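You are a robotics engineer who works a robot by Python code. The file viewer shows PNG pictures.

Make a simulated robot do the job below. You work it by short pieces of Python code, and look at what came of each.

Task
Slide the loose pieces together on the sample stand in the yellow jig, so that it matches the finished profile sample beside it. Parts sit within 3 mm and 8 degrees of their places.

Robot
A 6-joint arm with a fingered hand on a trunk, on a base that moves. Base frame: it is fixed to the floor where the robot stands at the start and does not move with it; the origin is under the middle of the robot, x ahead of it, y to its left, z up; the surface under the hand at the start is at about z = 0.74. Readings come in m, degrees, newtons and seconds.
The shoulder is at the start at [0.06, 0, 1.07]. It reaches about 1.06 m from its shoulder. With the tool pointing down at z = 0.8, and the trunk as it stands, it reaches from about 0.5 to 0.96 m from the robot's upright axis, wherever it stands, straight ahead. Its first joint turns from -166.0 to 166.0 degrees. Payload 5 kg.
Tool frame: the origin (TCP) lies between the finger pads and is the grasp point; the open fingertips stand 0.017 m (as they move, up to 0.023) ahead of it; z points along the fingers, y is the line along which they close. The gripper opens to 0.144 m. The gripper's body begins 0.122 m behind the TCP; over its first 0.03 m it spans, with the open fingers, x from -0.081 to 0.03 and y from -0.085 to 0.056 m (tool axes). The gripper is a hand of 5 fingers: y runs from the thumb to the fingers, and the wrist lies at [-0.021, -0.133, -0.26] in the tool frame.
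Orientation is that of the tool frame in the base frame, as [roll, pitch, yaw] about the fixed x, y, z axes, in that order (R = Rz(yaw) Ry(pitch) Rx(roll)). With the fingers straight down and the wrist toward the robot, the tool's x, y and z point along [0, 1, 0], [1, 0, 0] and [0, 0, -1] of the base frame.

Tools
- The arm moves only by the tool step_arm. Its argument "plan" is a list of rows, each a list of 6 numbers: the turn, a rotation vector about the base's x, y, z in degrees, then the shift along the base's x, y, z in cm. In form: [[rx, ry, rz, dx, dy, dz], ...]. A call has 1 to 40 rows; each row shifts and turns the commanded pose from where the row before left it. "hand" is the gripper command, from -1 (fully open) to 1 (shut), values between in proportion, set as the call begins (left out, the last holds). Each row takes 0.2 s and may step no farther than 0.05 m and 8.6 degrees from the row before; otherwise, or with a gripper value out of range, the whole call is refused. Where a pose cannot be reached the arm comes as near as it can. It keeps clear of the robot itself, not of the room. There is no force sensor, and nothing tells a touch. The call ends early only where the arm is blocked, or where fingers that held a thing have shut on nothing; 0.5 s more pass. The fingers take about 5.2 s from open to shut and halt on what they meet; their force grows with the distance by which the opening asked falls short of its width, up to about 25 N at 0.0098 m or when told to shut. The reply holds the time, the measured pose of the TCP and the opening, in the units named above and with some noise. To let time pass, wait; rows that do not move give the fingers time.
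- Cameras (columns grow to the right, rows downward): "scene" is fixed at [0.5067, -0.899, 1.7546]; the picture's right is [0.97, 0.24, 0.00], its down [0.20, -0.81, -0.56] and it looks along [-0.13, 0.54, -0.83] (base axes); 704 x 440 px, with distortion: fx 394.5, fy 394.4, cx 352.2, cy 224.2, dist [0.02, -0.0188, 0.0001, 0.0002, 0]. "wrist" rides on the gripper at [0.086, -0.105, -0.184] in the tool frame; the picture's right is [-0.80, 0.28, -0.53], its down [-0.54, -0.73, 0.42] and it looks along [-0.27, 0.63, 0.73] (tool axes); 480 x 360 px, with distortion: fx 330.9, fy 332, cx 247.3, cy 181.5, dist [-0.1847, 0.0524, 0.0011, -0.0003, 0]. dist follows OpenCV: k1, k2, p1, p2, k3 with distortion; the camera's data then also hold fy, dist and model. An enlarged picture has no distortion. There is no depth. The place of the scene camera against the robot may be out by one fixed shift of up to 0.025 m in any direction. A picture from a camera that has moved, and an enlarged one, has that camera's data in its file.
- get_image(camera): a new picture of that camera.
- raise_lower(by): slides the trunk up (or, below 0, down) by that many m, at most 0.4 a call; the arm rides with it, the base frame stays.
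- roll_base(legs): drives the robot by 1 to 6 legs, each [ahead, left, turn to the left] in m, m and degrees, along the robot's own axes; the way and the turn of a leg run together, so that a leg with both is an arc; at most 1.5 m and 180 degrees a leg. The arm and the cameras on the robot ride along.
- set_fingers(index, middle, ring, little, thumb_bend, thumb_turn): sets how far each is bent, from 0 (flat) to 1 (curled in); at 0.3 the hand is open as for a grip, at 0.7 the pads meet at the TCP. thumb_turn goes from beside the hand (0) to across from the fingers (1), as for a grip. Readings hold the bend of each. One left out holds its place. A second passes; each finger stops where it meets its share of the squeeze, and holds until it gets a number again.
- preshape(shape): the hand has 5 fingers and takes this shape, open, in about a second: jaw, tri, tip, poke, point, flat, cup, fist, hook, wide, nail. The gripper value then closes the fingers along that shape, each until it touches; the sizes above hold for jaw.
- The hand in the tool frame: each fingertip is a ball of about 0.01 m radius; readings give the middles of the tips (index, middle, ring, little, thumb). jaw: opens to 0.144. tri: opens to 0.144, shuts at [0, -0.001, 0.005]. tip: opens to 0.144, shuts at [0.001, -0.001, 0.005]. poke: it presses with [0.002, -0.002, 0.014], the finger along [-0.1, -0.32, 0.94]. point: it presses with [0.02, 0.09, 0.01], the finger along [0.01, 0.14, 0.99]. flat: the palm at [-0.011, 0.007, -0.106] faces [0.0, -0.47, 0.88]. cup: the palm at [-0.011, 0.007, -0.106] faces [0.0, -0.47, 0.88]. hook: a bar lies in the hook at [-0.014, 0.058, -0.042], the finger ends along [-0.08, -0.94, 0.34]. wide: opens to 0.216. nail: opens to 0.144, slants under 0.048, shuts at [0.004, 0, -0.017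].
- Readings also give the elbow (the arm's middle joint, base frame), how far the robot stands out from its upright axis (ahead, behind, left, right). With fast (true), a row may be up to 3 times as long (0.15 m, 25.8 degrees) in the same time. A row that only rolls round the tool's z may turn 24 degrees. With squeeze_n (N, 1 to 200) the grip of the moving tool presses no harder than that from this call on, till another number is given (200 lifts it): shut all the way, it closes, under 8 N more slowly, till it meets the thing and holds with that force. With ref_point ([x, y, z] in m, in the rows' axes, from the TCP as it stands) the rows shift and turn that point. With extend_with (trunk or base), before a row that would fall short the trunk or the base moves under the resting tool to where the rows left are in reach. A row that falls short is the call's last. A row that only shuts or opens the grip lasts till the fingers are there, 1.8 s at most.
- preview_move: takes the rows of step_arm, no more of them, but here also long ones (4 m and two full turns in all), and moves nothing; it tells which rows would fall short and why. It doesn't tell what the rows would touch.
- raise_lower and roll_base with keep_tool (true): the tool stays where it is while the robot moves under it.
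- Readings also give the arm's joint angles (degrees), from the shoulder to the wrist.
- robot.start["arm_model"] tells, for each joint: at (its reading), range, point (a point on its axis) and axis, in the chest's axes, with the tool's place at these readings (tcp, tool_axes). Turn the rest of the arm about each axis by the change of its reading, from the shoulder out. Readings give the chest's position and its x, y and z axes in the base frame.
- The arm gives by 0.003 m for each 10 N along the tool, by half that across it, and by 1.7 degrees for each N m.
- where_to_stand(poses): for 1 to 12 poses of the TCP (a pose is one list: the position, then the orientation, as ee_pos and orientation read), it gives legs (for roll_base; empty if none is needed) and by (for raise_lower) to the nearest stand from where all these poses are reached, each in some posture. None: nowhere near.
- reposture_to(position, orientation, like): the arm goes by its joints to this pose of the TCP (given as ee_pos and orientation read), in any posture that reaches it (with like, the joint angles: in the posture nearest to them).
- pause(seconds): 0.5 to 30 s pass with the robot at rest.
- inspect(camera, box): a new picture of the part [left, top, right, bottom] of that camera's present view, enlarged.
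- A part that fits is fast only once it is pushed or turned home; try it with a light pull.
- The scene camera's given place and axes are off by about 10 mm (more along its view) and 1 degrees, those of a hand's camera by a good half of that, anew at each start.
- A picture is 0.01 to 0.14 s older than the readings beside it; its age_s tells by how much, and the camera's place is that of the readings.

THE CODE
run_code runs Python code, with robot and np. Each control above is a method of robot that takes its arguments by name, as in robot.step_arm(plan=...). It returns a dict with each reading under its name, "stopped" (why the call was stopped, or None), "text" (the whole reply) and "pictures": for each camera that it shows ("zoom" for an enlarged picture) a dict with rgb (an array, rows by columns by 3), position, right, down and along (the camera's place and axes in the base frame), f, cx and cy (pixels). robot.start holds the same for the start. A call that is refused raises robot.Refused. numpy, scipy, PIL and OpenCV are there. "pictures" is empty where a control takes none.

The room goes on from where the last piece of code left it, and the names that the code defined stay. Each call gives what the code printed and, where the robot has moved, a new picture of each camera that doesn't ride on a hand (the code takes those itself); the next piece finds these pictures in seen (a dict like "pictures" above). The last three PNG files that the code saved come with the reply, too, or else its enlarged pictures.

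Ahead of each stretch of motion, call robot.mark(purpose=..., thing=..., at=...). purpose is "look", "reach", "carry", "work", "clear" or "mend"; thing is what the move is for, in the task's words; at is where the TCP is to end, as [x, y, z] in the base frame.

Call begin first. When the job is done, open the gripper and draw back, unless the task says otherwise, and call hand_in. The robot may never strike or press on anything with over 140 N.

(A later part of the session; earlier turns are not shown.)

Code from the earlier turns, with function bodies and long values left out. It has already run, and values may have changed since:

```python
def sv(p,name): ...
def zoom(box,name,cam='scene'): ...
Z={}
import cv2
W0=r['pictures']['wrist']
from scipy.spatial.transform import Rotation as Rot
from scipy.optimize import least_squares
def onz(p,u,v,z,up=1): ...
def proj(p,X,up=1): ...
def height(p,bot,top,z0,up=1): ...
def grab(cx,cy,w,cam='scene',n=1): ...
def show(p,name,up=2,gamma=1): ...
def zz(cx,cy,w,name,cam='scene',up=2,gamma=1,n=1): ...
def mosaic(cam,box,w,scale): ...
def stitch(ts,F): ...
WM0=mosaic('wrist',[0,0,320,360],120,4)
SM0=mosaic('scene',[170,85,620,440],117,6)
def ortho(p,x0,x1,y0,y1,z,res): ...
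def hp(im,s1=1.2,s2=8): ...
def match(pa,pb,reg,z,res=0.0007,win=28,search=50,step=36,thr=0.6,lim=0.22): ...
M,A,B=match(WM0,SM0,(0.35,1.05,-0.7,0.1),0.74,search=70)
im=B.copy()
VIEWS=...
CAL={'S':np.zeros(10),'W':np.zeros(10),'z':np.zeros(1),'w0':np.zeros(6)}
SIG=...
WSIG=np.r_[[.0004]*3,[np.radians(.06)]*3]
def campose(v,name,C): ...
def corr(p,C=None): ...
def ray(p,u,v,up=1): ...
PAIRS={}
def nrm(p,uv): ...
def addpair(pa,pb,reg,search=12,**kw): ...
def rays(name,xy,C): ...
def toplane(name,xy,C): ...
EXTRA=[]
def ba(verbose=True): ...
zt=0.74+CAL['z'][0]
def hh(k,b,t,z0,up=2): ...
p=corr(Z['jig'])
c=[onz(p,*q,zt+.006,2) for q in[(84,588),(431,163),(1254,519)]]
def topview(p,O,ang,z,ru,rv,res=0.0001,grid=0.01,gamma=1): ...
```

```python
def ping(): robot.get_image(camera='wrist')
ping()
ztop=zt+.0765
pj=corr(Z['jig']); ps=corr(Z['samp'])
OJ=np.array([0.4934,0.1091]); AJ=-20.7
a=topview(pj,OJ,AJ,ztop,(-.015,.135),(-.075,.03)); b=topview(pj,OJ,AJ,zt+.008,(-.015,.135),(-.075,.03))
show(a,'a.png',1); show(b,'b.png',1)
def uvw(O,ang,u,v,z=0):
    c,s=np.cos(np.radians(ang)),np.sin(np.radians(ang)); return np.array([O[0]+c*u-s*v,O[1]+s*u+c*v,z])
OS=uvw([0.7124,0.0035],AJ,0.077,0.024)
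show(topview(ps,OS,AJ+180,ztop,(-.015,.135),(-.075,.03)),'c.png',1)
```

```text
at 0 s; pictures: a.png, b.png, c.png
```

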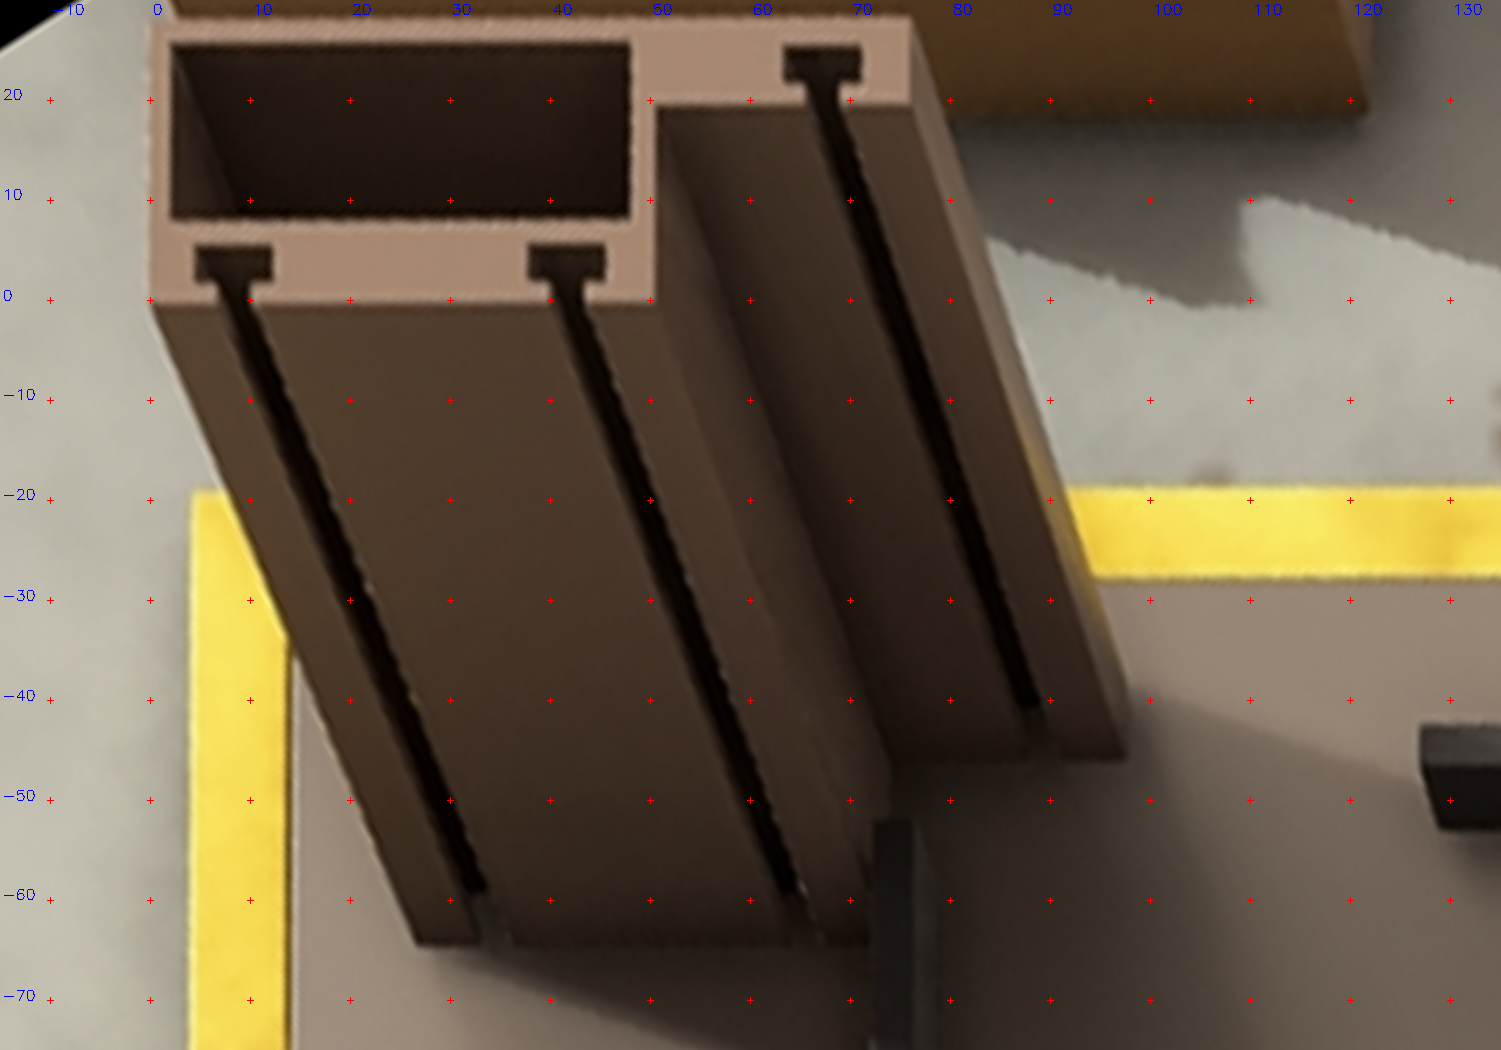

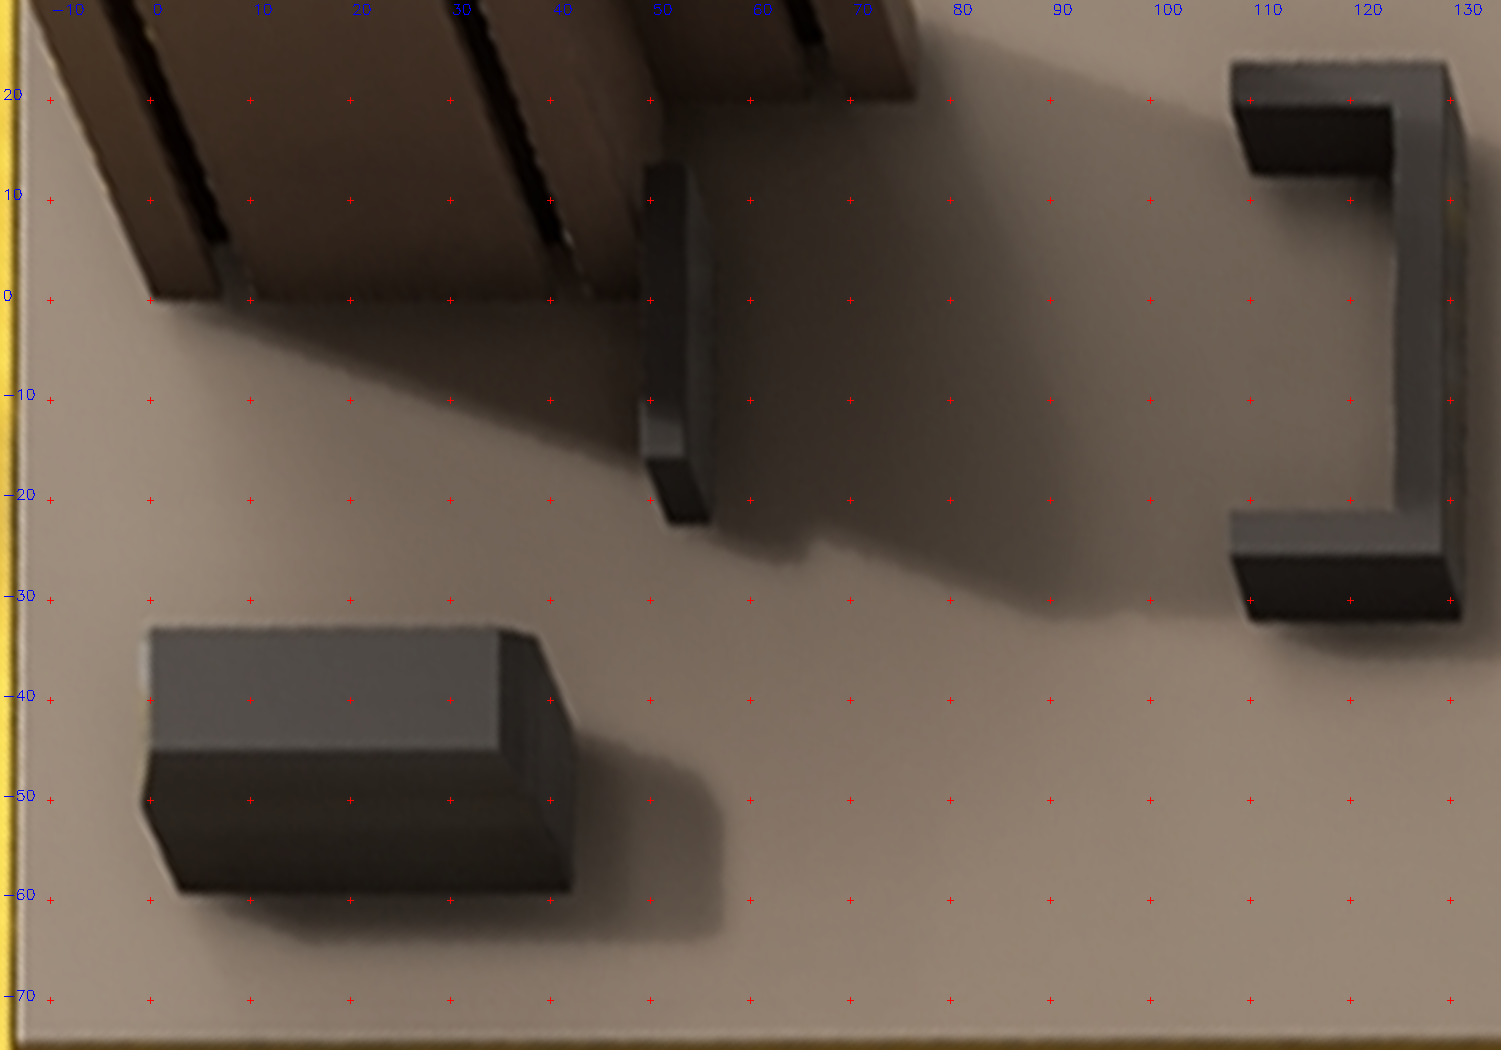

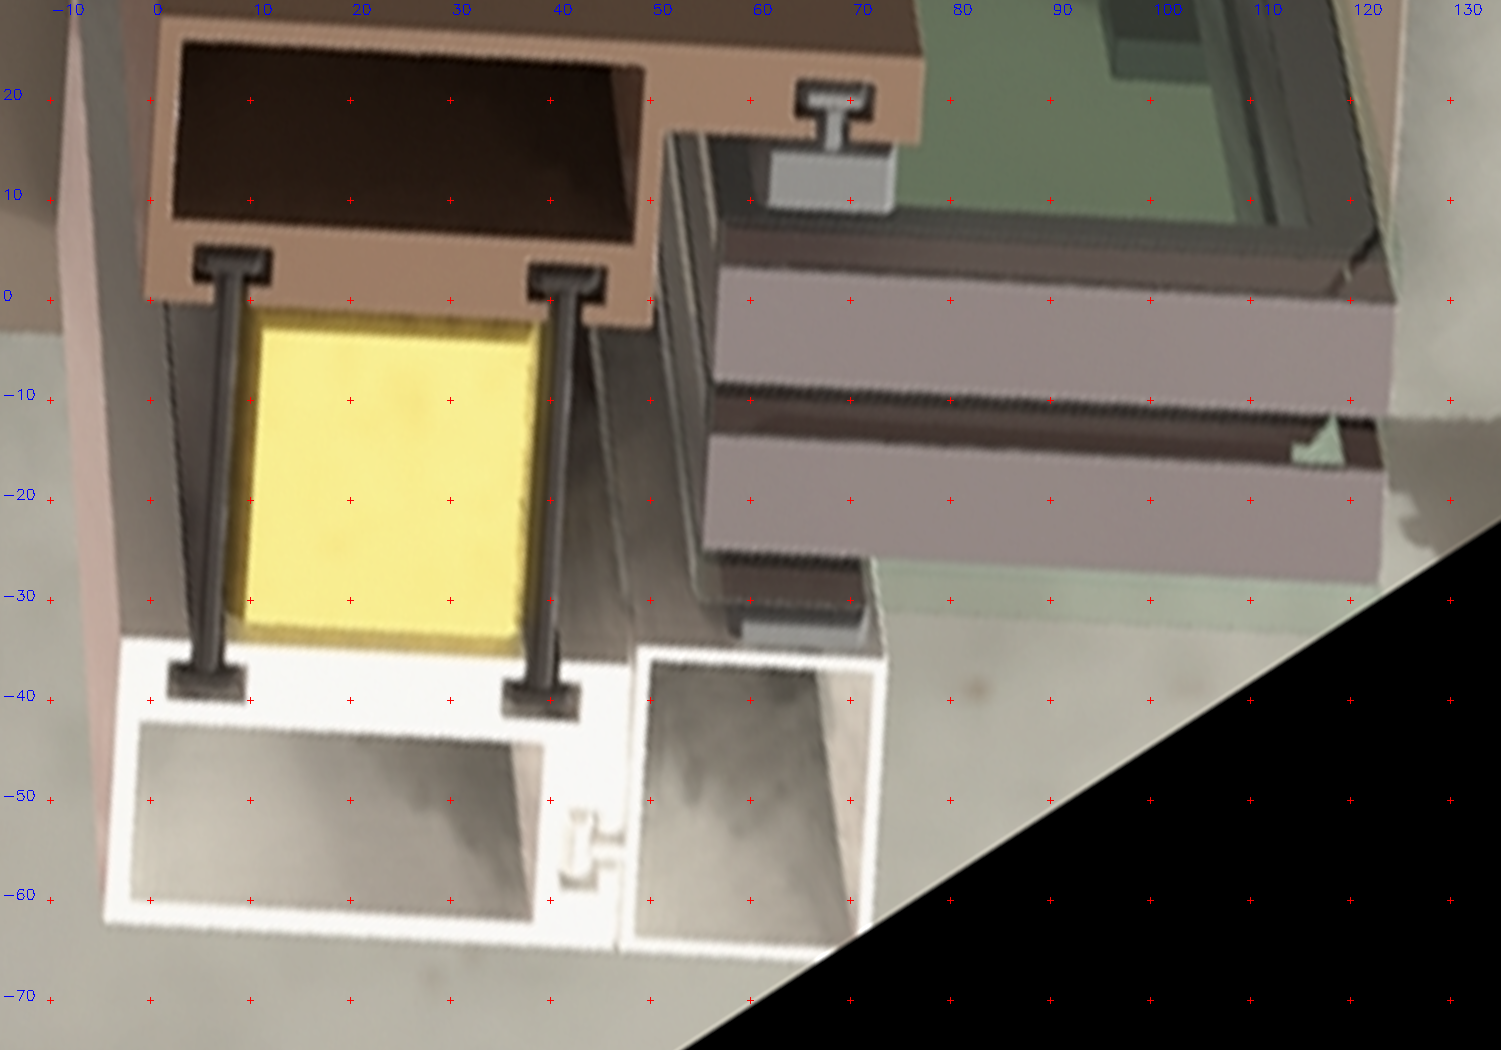

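```python
ping()
Z['samp']=grab(502,167,76,n=4); ps=corr(Z['samp'])
OS2=uvw(OS,AJ+180,-.0006,0)
show(topview(ps,OS2,AJ+180-3.05,ztop,(-.015,.135),(-.075,.03)),'a.png',1)
p=corr(Z['shell']); c=np.array([onz(p,*q,zt+.0688,2) for q in[(737,122),(944,217),(799,471),(587,373)]]); print(c,c.mean(0))
def sides(c):
    for i in range(len(c)): d=c[(i+1)%len(c)]-c[i]; print('  ',round(np.linalg.norm(d)*1e3,1),round(np.degrees(np.arctan2(d[1],d[0])),1),end='')
    print()
sides(c); Cs=c.mean(0)
p=corr(Z['foam']); c=np.array([onz(p,*q,zt+.0688,2) for q in[(635,183),(881,197),(907,423),(659,408)]]); print(c.mean(0)); sides(c); Cf=c.mean(0)
p=corr(Z['bead']); c=np.array([onz(p,*q,zt+.0695,2) for q in[(557,163),(811,186),(741,502),(482,476)]]); print(c.mean(0)); sides(c); Cb=c.mean(0)
p=corr(Z['glass']); c=np.array([onz(p,*q,zt+.0685,2) for q in[(843,78),(1024,263),(614,686),(436,496)]]); print(c.mean(0)); sides(c); Cg=c.mean(0)
AM=robot.start['arm_model']
def Rpsi(psi): return Rot.from_euler('xyz',[180,0,90+psi],degrees=True).as_matrix()
def fk(q,chest=np.array([0,0,1.0694])):
    R=np.eye(3); t=np.zeros(3); pts=[]
    for i in range(7):
        p=np.array(AM['point'][i]); pts.append(R@p+t+chest)
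        if i==2: continue
        a=np.array(AM['axis'][i]); Ri=Rot.from_rotvec(a/np.linalg.norm(a)*np.radians(q[i]-AM['at'][i])).as_matrix()
        t=t+R@(p-Ri@p); R=R@Ri
    return R@AM['tcp']+t+chest,R@np.array(AM['tool_axes']).T,np.array(pts)
def ik(p,R,q0,chest=np.array([0,0,1.0694])):
    I=[0,1,3,4,5,6]; lo=np.array(AM['range'])[I,0]; hi=np.array(AM['range'])[I,1]
    def f(x):
        q=np.zeros(7); q[I]=x; a,B,_=fk(q,chest); return np.r_[(a-p)*10,Rot.from_matrix(B@R.T).as_rotvec()]
    s=least_squares(f,np.clip(np.array(q0)[I],lo+.01,hi-.01),bounds=(lo,hi)); q=np.zeros(7); q[I]=s.x
    return q,np.linalg.norm(s.fun)
q0=robot.start['joint angles']
J=lambda u,v,z: uvw(OJ,AJ,u*1e-3,v*1e-3,z)
for n,P,psi in[('shell pick',[*Cs[:2],.80],-22),('shell above',[*Cs[:2],.92],-22),('shell place',J(25,-48,.81),69.3),('above',J(25,-48,.9),69.3),('strip1',J(8,-17,.815),-20.7),('above',J(8,-17,.9),-20.7),('rack',[.53,.23,.9],-20.7),('foam',[*Cf[:2],.8],10),('foamp',J(25,-17,.9),-20.7),('glassp',J(100,-8,.81),69.3),('glassp',J(100,-8,.81),-110.7),('beadp',J(63,-47,.81),69.3),('beadp',J(63,-47,.81),159.3)]:
    q,e=ik(np.array(P),Rpsi(psi),q0); print(n,np.round(P,3),q.round(0),round(e,4))
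```

```text
[[ 0.8677 -0.0674  0.8093]
 [ 0.8937 -0.078   0.8093]
 [ 0.8743 -0.1251  0.8093]
 [ 0.8479 -0.1147  0.8093]] [ 0.8709 -0.0963  0.8093]
   28.1 -22.2   50.9 -112.5   28.3 158.4   51.2 67.3
[ 0.7175 -0.2581  0.8093]
   26.6 8.8   29.2 -81.9   26.4 -171.4   29.1 98.5
[ 0.2198 -0.6758  0.81  ]
   24.7 8.0   30.0 -82.2   24.8 -172.4   29.8 97.6
[ 0.5626 -0.6827  0.809 ]
   28.3 -33.8   67.4 -124.3   27.6 146.7   67.7 56.2
shell pick [ 0.871 -0.096  0.8  ] [   6.   55.    0.   66.  163.  -29. -138.] 0.0
shell above [ 0.871 -0.096  0.92 ] [  6.  47.   0.  63. -28.  41.  17.] 0.0
shell place [0.5   0.055 0.81 ] [  11.   20.    0.  126.   45.   51. -141.] 0.0
above [0.5   0.055 0.9  ] [  11.    9.    0.  124.   33.   60. -130.] 0.0
strip1 [0.495 0.09  0.815] [-21.   8.   0. 142. -97.  27. 119.] 0.0
above [0.495 0.09  0.9  ] [-21.  -5.   0. 140. -67.  32.  83.] 0.0
rack [0.53 0.23 0.9 ] [-37.  10.   0. 123. -66.  45.  87.] 0.0
foam [ 0.717 -0.258  0.8  ] [ 30.  44.   0.  87.  43.  34. -90.] 0.0
foamp [0.511 0.084 0.9  ] [-19.  -3.   0. 138. -67.  31.  82.] 0.0
glassp [0.584 0.066 0.81 ] [   8.   29.    0.  111.   41.   53. -133.] 0.0
glassp [0.584 0.066 0.81 ] [-20.  40.   0.  93. -55.  90. 118.] 0.0
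beadp [0.536 0.043 0.81 ] [  11.   24.    0.  119.   42.   53. -139.] 0.0
beadp [0.536 0.043 0.81 ] [  -6.   37.    0.   95.  -17.   88. -172.] 0.2948
at 0 s; pictures: a.png
```

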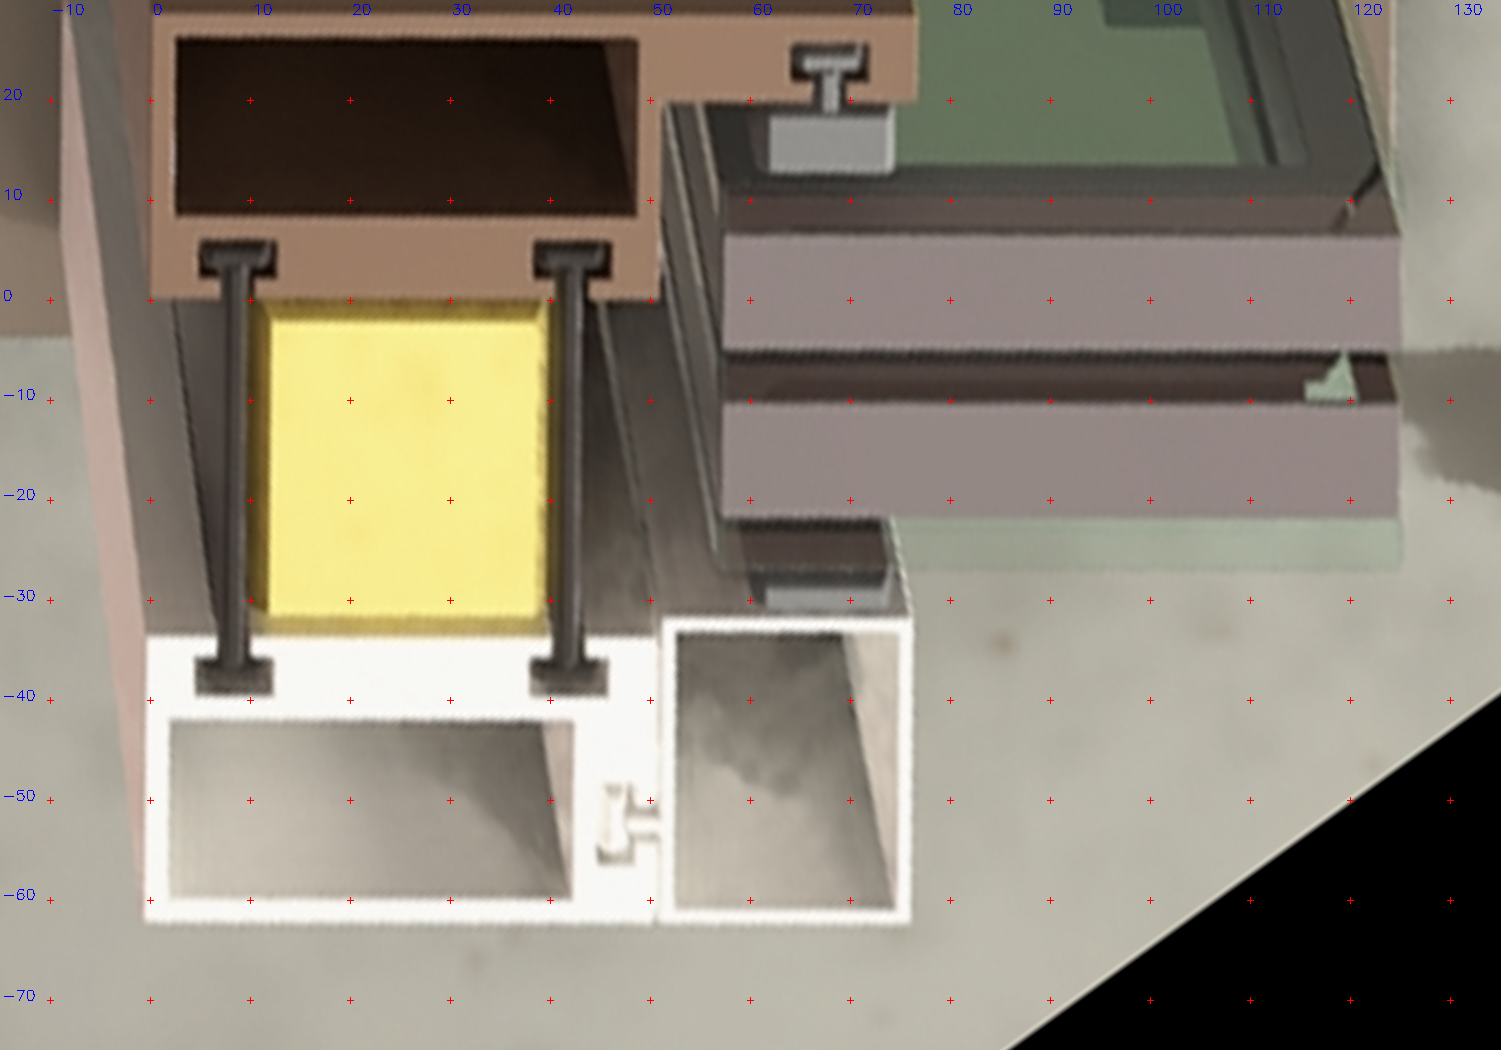

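```python
from scipy.spatial.transform import Slerp
from scipy.interpolate import PchipInterpolator
CMD={'p':np.array(robot.start['ee_pos']),'R':Rpsi(0)}
LAST=robot.start
def path(wps,p0=None,R0=None,v=0.04,w=7.5,ease=True,n=None):
    """wps: list of (p,R); smooth path -> poses"""
    p0=CMD['p'] if p0 is None else p0; R0=CMD['R'] if R0 is None else R0
    P=[np.array(p0,float)]; Rs=[R0]
    for p,R in wps: P.append(np.array(p,float)); Rs.append(Rs[-1] if R is None else (Rpsi(R) if np.isscalar(R) else R))
    P=np.array(P); RR=Rot.from_matrix(np.array(Rs))
    d=np.maximum(np.linalg.norm(np.diff(P,axis=0),axis=1)/v,np.degrees((RR[1:]*RR[:-1].inv()).magnitude())/w)+1e-6
    s=np.r_[0,np.cumsum(d)]; fp=PchipInterpolator(s,P); fr=Slerp(s,RR)
    N=n or max(1,int(np.ceil(s[-1]-1e-3)))
    while True:
        sp=np.ones(N)
        if ease and N>=4: sp[0]=sp[-1]=.35; sp[1]=sp[-2]=.75
        t=np.r_[0,np.cumsum(sp)]; t=np.minimum(t/t[-1]*s[-1],s[-1]); p=fp(t); r=fr(t)
        dp=np.diff(p,axis=0); dr=np.degrees((r[1:]*r[:-1].inv()).as_rotvec())
        if n or(np.linalg.norm(dp,axis=1).max()<=min(v*1.2,.0495) and np.linalg.norm(dr,axis=1).max()<=min(w*1.12,8.5)): break
        N+=1
    return np.c_[dr,dp*100],p,r
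def smin(q,chest=np.array([0,0,1.0694])):
    a,A,_=fk(q,chest); Jm=[]
    for i in[0,1,3,4,5,6]:
        d=np.array(q,float); d[i]+=.1; b,B,_=fk(d,chest); Jm.append(np.r_[(b-a)/.3,Rot.from_matrix(B@A.T).as_rotvec()]/np.radians(.1))
    return np.linalg.svd(np.array(Jm))[1][-1]
def sim(wps,q=None,chest=np.array([0,0,1.0694]),every=4,**kw):
    rows,p,r=path(wps,**kw); q=LAST['joint angles'] if q is None else q; Q=[]
    for i in range(len(p)):
        q,e=ik(p[i],r[i].as_matrix(),q,chest); Q.append(q)
        if every and(i%every==0 or i==len(p)-1 or e>1e-3): print(i,p[i].round(3),q.round(0),round(e,3),round(smin(q,chest),3))
    return rows,Q
tour=[([.56,-.33,.97],-5),([*Cs[:2],.90],-22.4),([*Cs[:2],.795],None),([*Cs[:2],.86],None),(J(25,-60,.88),69.3),(J(25,-48,.805),None),(J(25,-48,.88),None),([.535,.225,.88],-20.7),([.535,.225,.81],None),([.535,.225,.89],None),(J(8,-17,.89),None),(J(8,-17,.81),None)]
rows,Q=sim(tour,every=2)
def prev(wps,**kw):
    P=[CMD['p']]; Rs=[CMD['R']]; rows=[]
    for p,R in wps:
        R=Rs[-1] if R is None else (Rpsi(R) if np.isscalar(R) else R); p=np.array(p,float)
        rows.append(np.r_[np.degrees(Rot.from_matrix(R@Rs[-1].T).as_rotvec()),(p-P[-1])*100].tolist()); P.append(p); Rs.append(R)
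    print(robot.preview_move(plan=rows,**kw)['text'])
prev(tour)
```

```text
0 [ 0.444 -0.461  0.975] [  63.   21.    0.   96.   26.   61. -103.] 0.0 0.358
2 [ 0.467 -0.433  0.975] [ 59.  18.   0. 100.  27.  57. -98.] 0.0 0.35
4 [ 0.509 -0.384  0.973] [ 52.  15.   0. 104.  29.  50. -89.] 0.0 0.318
6 [ 0.553 -0.337  0.97 ] [ 44.  14.   0. 106.  29.  43. -78.] 0.0 0.279
8 [ 0.604 -0.291  0.967] [ 36.  15.   0. 105.  25.  36. -63.] 0.0 0.238
10 [ 0.668 -0.241  0.961] [ 27.  19.   0. 100.  15.  30. -42.] 0.0 0.212
12 [ 0.735 -0.191  0.952] [ 19.  26.   0.  92.   0.  29. -19.] 0.0 0.215
14 [ 0.797 -0.147  0.941] [ 12.  34.   0.  81. -13.  32.  -1.] 0.0 0.239
16 [ 0.845 -0.114  0.925] [  8.  42.   0.  71. -22.  37.  10.] 0.0 0.255
18 [ 0.869 -0.097  0.906] [  6.  47.   0.  65. -27.  39.  17.] 0.0 0.246
20 [ 0.871 -0.096  0.853] [  6.  51.   0.  66. -30.  34.  23.] 0.0 0.223
22 [ 0.871 -0.096  0.796] [  6.  55.   0.  66. -32.  28.  29.] 0.0 0.191
24 [ 0.871 -0.096  0.86 ] [  6.  50.   0.  66. -28.  34.  21.] 0.0 0.227
26 [ 0.851 -0.09   0.866] [  8.  46.   0.  72. -10.  29.  -4.] 0.0 0.22
28 [ 0.802 -0.075  0.871] [ 10.  39.   0.  84.  13.  26. -35.] 0.0 0.187
30 [ 0.736 -0.055  0.874] [ 11.  31.   0.  97.  34.  27. -67.] 0.0 0.183
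32 [ 0.663 -0.03   0.877] [ 13.  23.   0. 109.  45.  33. -91.] 0.0 0.214
34 [ 0.592 -0.005  0.879] [  14.   16.    0.  119.   47.   40. -108.] 0.0 0.26
36 [0.535 0.018 0.88 ] [  14.   11.    0.  125.   44.   48. -120.] 0.0 0.312
38 [0.501 0.037 0.88 ] [  13.   10.    0.  127.   38.   55. -129.] 0.0 0.363
40 [0.497 0.05  0.853] [  11.   14.    0.  126.   39.   56. -136.] 0.0 0.367
42 [0.5   0.055 0.818] [  11.   19.    0.  126.   44.   52. -140.] 0.0 0.339
44 [0.5   0.056 0.88 ] [  11.   11.    0.  126.   37.   57. -131.] 0.0 0.374
46 [0.502 0.066 0.88 ] [   8.    7.    0.  130.   45.   46. -121.] 0.0 0.302
48 [0.507 0.089 0.88 ] [   3.    4.    0.  134.   54.   34. -108.] 0.0 0.216
50 [0.513 0.12  0.88 ] [ -5.   2.   0. 137.  60.  20. -90.] 0.0 0.123
52 [0.52  0.154 0.88 ] [-15.   2.   0. 136.  30.   6. -37.] 0.0 0.04
54 [0.527 0.186 0.88 ] [-24.   4.   0. 134. -62.  13.  68.] 0.0 0.084
56 [0.532 0.211 0.88 ] [-31.   8.   0. 130. -69.  27.  83.] 0.0 0.169
58 [0.535 0.224 0.88 ] [-35.  11.   0. 125. -69.  39.  90.] 0.0 0.248
60 [0.535 0.225 0.831] [-36.  18.   0. 125. -76.  39. 103.] 0.0 0.238
62 [0.535 0.225 0.849] [-36.  16.   0. 125. -73.  40.  99.] 0.0 0.249
64 [0.532 0.215 0.89 ] [-35.  10.   0. 125. -68.  43.  89.] 0.0 0.27
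66 [0.507 0.132 0.89 ] [-27.   1.   0. 136. -70.  35.  89.] 0.0 0.222
68 [0.495 0.09  0.887] [-21.  -3.   0. 141. -71.  31.  88.] 0.0 0.192
70 [0.495 0.09  0.826] [-21.   7.   0. 142. -93.  27. 114.] 0.0 0.158
71 [0.495 0.09  0.81 ] [-21.   9.   0. 142. -99.  27. 121.] 0.0 0.155
would fall short: row 8 (row 8: the arm can't take that pose from this posture; short by 0.072 m and 37.0 degrees; another posture of the arm reaches the last pose; with extend_with the robot looks for a place from which the rows are in reach)
fingertips at the last pose, as now bent (base frame): [[0.574, 0.071, 0.806], [0.566, 0.048, 0.805], [0.559, 0.026, 0.811], [0.549, 0.006, 0.837], [0.418, 0.121, 0.808]]
at 0 s; pictures: scene
```

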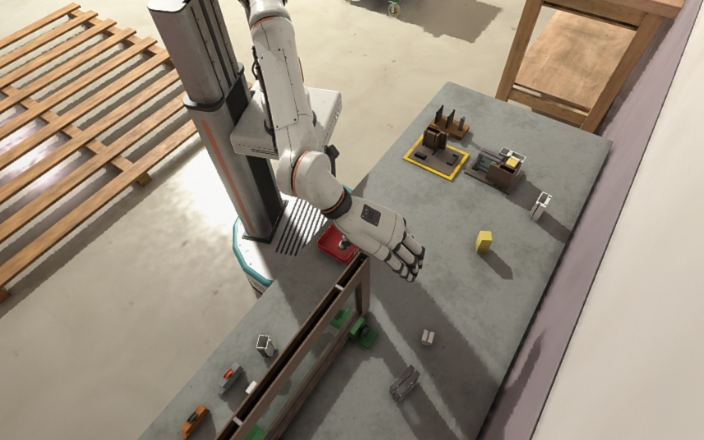

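```python
for dz in(0,-.06,-.1,-.14,-.18):
    ch=np.array([0,0,1.0694+dz]); rows,Q=sim(tour,chest=ch,every=0); Q=np.array(Q)
    print(dz,round(min(smin(q) for q in Q),3),Q.min(0).round(0),Q.max(0).round(0),np.abs(np.diff(Q,axis=0)).max(0).round(0))
print(robot.where_to_stand(poses=[[*map(float,Cs[:2]),.795,180,0,67.6],[*map(float,J(8,-17,.81)),180,0,69.3],[*map(float,J(25,-48,.81)),180,0,159.3]])['text'])
```

```text
0 0.04 [ -36.   -3.    0.   65.  -99.    6. -141.] [ 63.  55.   0. 142.  60.  61. 121.] [ 5.  6.  0.  7. 69.  7. 77.]
-0.06 0.108 [ -36.  -10.    0.   61.  -76.   17. -133.] [ 63.  51.   0. 141.  40.  68.  95.] [ 5.  5.  0.  7. 25.  7. 33.]
-0.1 0.15 [ -36.  -14.    0.   57.  -65.   24. -129.] [ 63.  48.   0. 140.  32.  73.  84.] [ 5.  6.  0.  7. 18.  7. 25.]
-0.14 0.188 [ -36.  -17.    0.   52.  -61.   32. -125.] [ 63.  46.   0. 137.  27.  79.  76.] [ 5.  6.  0.  7. 14.  6. 21.]
-0.18 0.181 [ -36.  -19.    0.   45.  -58.   39. -122.] [ 63.  44.   0. 134.  23.  84.  69.] [ 5.  6.  0.  7. 12.  7. 18.]
legs: [[0.075, -0.075, 0.0]]
by: 0.0
at 0 s; pictures: scene
```

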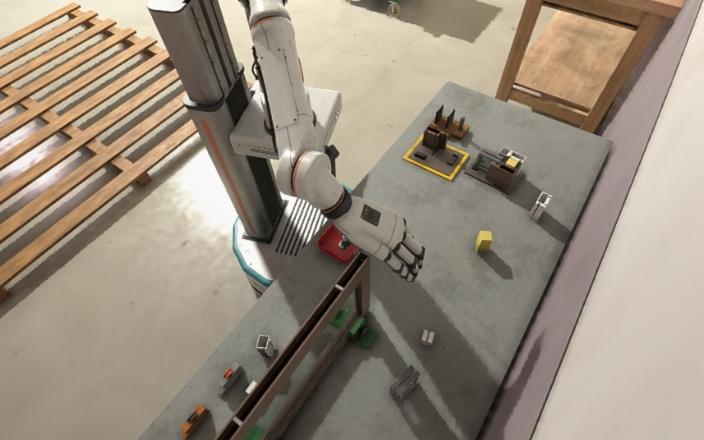

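```python
LOG=[]
def Rof(r): return Rot.from_euler('xyz',r['orientation'],degrees=True).as_matrix()
def rep(r,full=False):
    global LAST
    LAST=r; LOG.append(({k:v for k,v in r.items() if k!='pictures'},CMD['p'].copy(),CMD['R'].copy()))
    if full or r['stopped']: print(r['text'])
    print('t',r['time_s'],'pos',r['ee_pos'],'err mm',((np.array(r['ee_pos'])-CMD['p'])*1e3).round(1),'deg',np.degrees(Rot.from_matrix(Rof(r)@CMD['R'].T).as_rotvec()).round(2),'grip',r['grip_width'],'stopped',r['stopped'])
    return r
def H(width): return float(np.clip(1-2*width/0.144,-1,1))
def go(wps,hand=None,v=.04,w=7.5,hold=0,n=None,full=False,ease=True,**kw):
    rows,p,r=path(wps,v=v,w=w,n=n,ease=ease); rows=rows.tolist()+[[0.]*6]*hold
    assert len(rows)<=40,len(rows)
    if hand is not None: kw['hand']=hand
    res=robot.step_arm(plan=rows,**kw)
    CMD['p']=p[-1]; CMD['R']=r[-1].as_matrix()
    return rep(res,full)
def mark(purpose,thing,at): robot.mark(purpose=purpose,thing=thing,at=[float(a) for a in at])
mark('reach','white inner shell (loose piece)',[*Cs[:2],.795])
r=go([([.49,-.37,.985],-3),([.74,-.12,1.03],-20)],full=True)
print(list(r['pictures']))
```

```text
time_s: 3.6
ee_pos: [0.7385, -0.1177, 1.032]
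orientation: [-179.8, 0.1, 70.0]
grip_width: 0.1439
shape: jaw
bend: [0.3, 0.3, 0.3, 0.3, 0.3, 0.97]
fingertips: [[0.0091, 0.0806, 0.0051], [-0.0161, 0.0817, 0.0053], [-0.0395, 0.0834, -0.0003], [-0.0612, 0.0797, -0.0256], [0.0007, -0.0831, 0.0028]]
joint angles: [9.5, 19.1, 0.0, 90.0, -21.5, 40.5, 7.0]
elbow: [0.2105, -0.0237, 1.3902]
joints allow a turn about the tool's z of: [100.0, -100.0]
trunk travel left (down, up): [-0.479, 0.111]
robot x, y, heading: [-0.0027, -0.0023, -0.2]
stands out: [0.84, 0.319, 0.319, 0.319]
chest position: [0.0025, -0.0001, 1.0713]
chest axes: [[1.0, 0.0001, -0.0012], [-0.0001, 1.0, -0.0001], [0.0012, 0.0001, 1.0]]
t 3.6 pos [0.7385, -0.1177, 1.032] err mm [-1.5  2.3  2. ] deg [-0.03  0.22 -0.  ] grip 0.1439 stopped None
[]
at 4 s; pictures: scene
```

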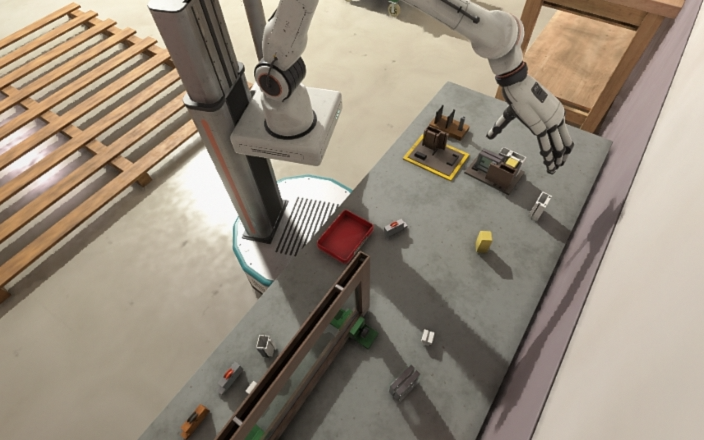

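```python
Rw0=np.c_[W0['right'],W0['down'],W0['along']]
print('cam in tool',Rof(robot.start).T@(W0['position']-robot.start['ee_pos']),'\n',Rof(robot.start).T@Rw0)
p=robot.get_image(camera='wrist')['pictures']['wrist']; Rw=np.c_[p['right'],p['down'],p['along']]
print(Rof(LAST).T@(p['position']-LAST['ee_pos']),'\n',Rof(LAST).T@Rw)
WV={'w0':WM0}; VCMD={'w0':(np.array(robot.start['ee_pos']),Rpsi(0))}
def newview(box=[0,0,320,360],w=120,scale=4):
    name='w%d'%len(WV); m=mosaic('wrist',box,w,scale); m['view']=name; WV[name]=m
    VIEWS[name]={k:m[k] for k in('position','right','down','along','cam')}; CAL[name]=np.zeros(6); VCMD[name]=(CMD['p'].copy(),CMD['R'].copy()); m['read']=LOG[-1][0]
    return m
WSIG=np.r_[[.001]*3,[np.radians(.1)]*3]
m=newview(); show(m,'a.png',1)
SM1=mosaic('scene',[290,85,620,370],117,6); SM1['view']='S'
addpair(m,SM1,(0.5,1.15,-0.45,0.3),search=25); addpair(WM0,SM1,(0.35,1.05,-0.7,0.1),search=8); ba()
a,B,_=fk(LAST['joint angles']); print(a,fk(robot.start['joint angles'])[0])
```

```text
cam in tool [ 0.0863 -0.1049 -0.1849] 
 [[-0.7974 -0.5416 -0.266 ]
 [ 0.2832 -0.7253  0.6276]
 [-0.5328  0.4251  0.7317]]
[ 0.0867 -0.1044 -0.1855] 
 [[-0.7961 -0.5433 -0.266 ]
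 [ 0.2839 -0.7238  0.6289]
 [-0.5343  0.4251  0.7306]]
w1 S 68 offset mm [-1.6927 -2.4385  0.    ]
w0 S 147 offset mm [ 0.0535 -0.0103  0.    ]
S [18.44 15.29 -0.52 -0.14 -1.65  0.97  0.41 -0.12 -1.78  1.1 ] ('+-', array([6.61, 6.73, 6.82, 0.27, 0.24, 0.22, 4.45, 0.98, 3.73, 4.34]))
W [ 0.84 -1.25 -2.07 -0.05  0.45 -0.33 -2.72 -0.23 -0.2  -1.35] ('+-', array([4.08, 4.32, 4.45, 0.19, 0.23, 0.22, 4.31, 2.64, 4.59, 3.87]))
z [-1.2] ('+-', array([3.23]))
w0 [-0.03  0.19  0.11 -0.04 -0.03  0.02] 
w1 [-0.04 -0.17 -0.01  0.03  0.01 -0.02] 
{('w0', 'S'): 0.11, ('w1', 'S'): 0.1}
[ 0.7376 -0.116   1.034 ] [ 0.4443 -0.4594  0.9764]
at 4 s; pictures: a.png
```

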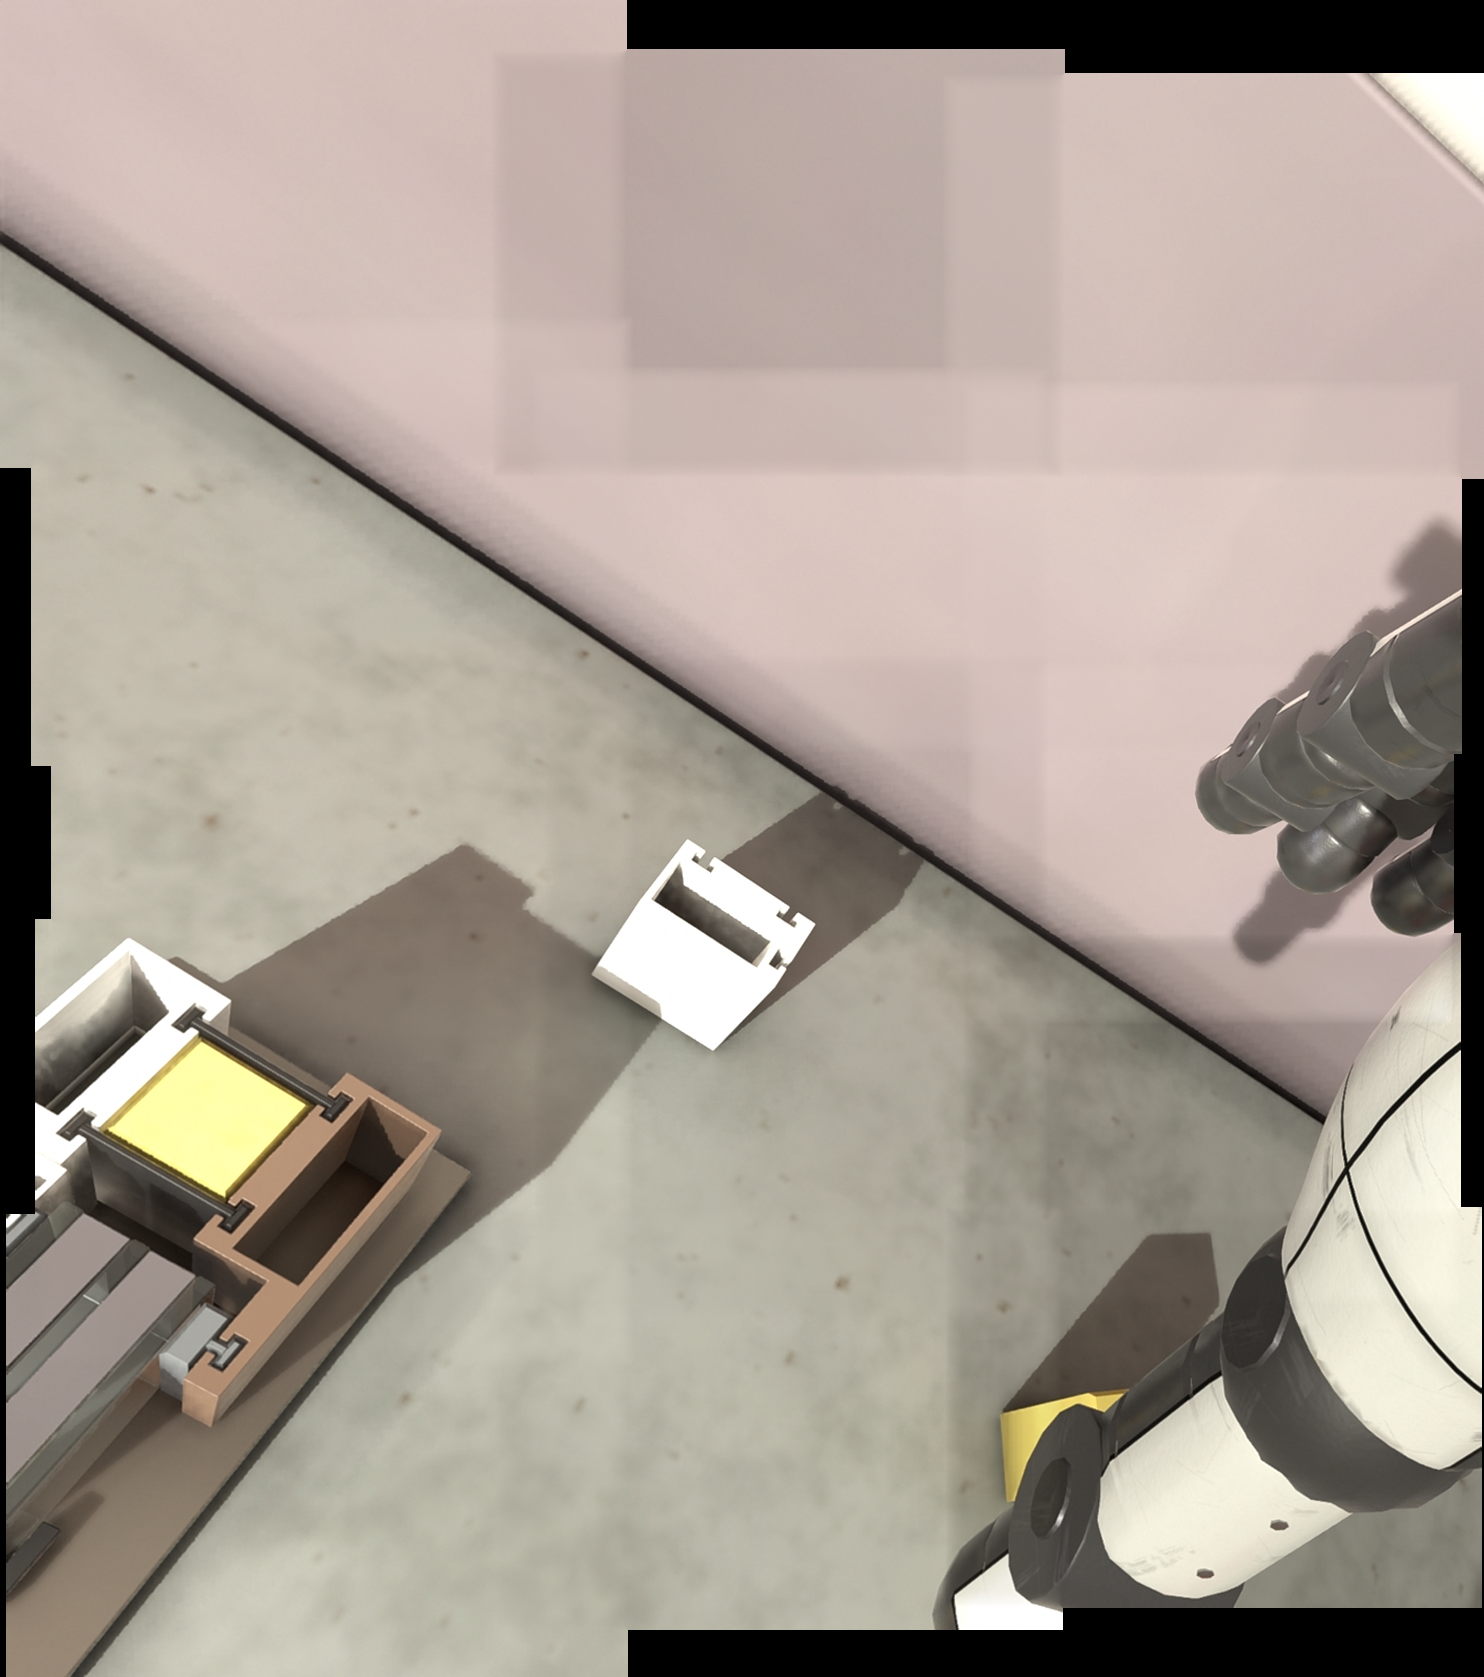

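```python
Z['w1samp']=grab(48,243,96,'wrist',n=3); Z['w1samp']['view']='w1'; show(Z['w1samp'],'a.png',3,.8)
Z['w1samp2']=grab(45,275,80,'wrist',n=3); Z['w1samp2']['view']='w1'; show(Z['w1samp2'],'b.png',3,.8)
Z['s1hand']=grab(532,135,117,n=2); im=show(Z['s1hand'],None,2,.7)
def tips(r): return np.array(r['fingertips'])@Rof(r).T+r['ee_pos']
def drawtips(im,p,T,up):
    for X in T:
        uv=proj(p,X,up)[0]; rad=p['f']*up*.01/((X-p['position'])@p['along'])
        cv2.circle(im,(int(uv[0]*16),int(uv[1]*16)),int(rad*16),(255,0,0),1,cv2.LINE_AA,4)
drawtips(im,corr(Z['s1hand']),tips(LAST),2); show(im,'c.png',1)
```

```text
at 4 s; pictures: a.png, b.png, c.png
```

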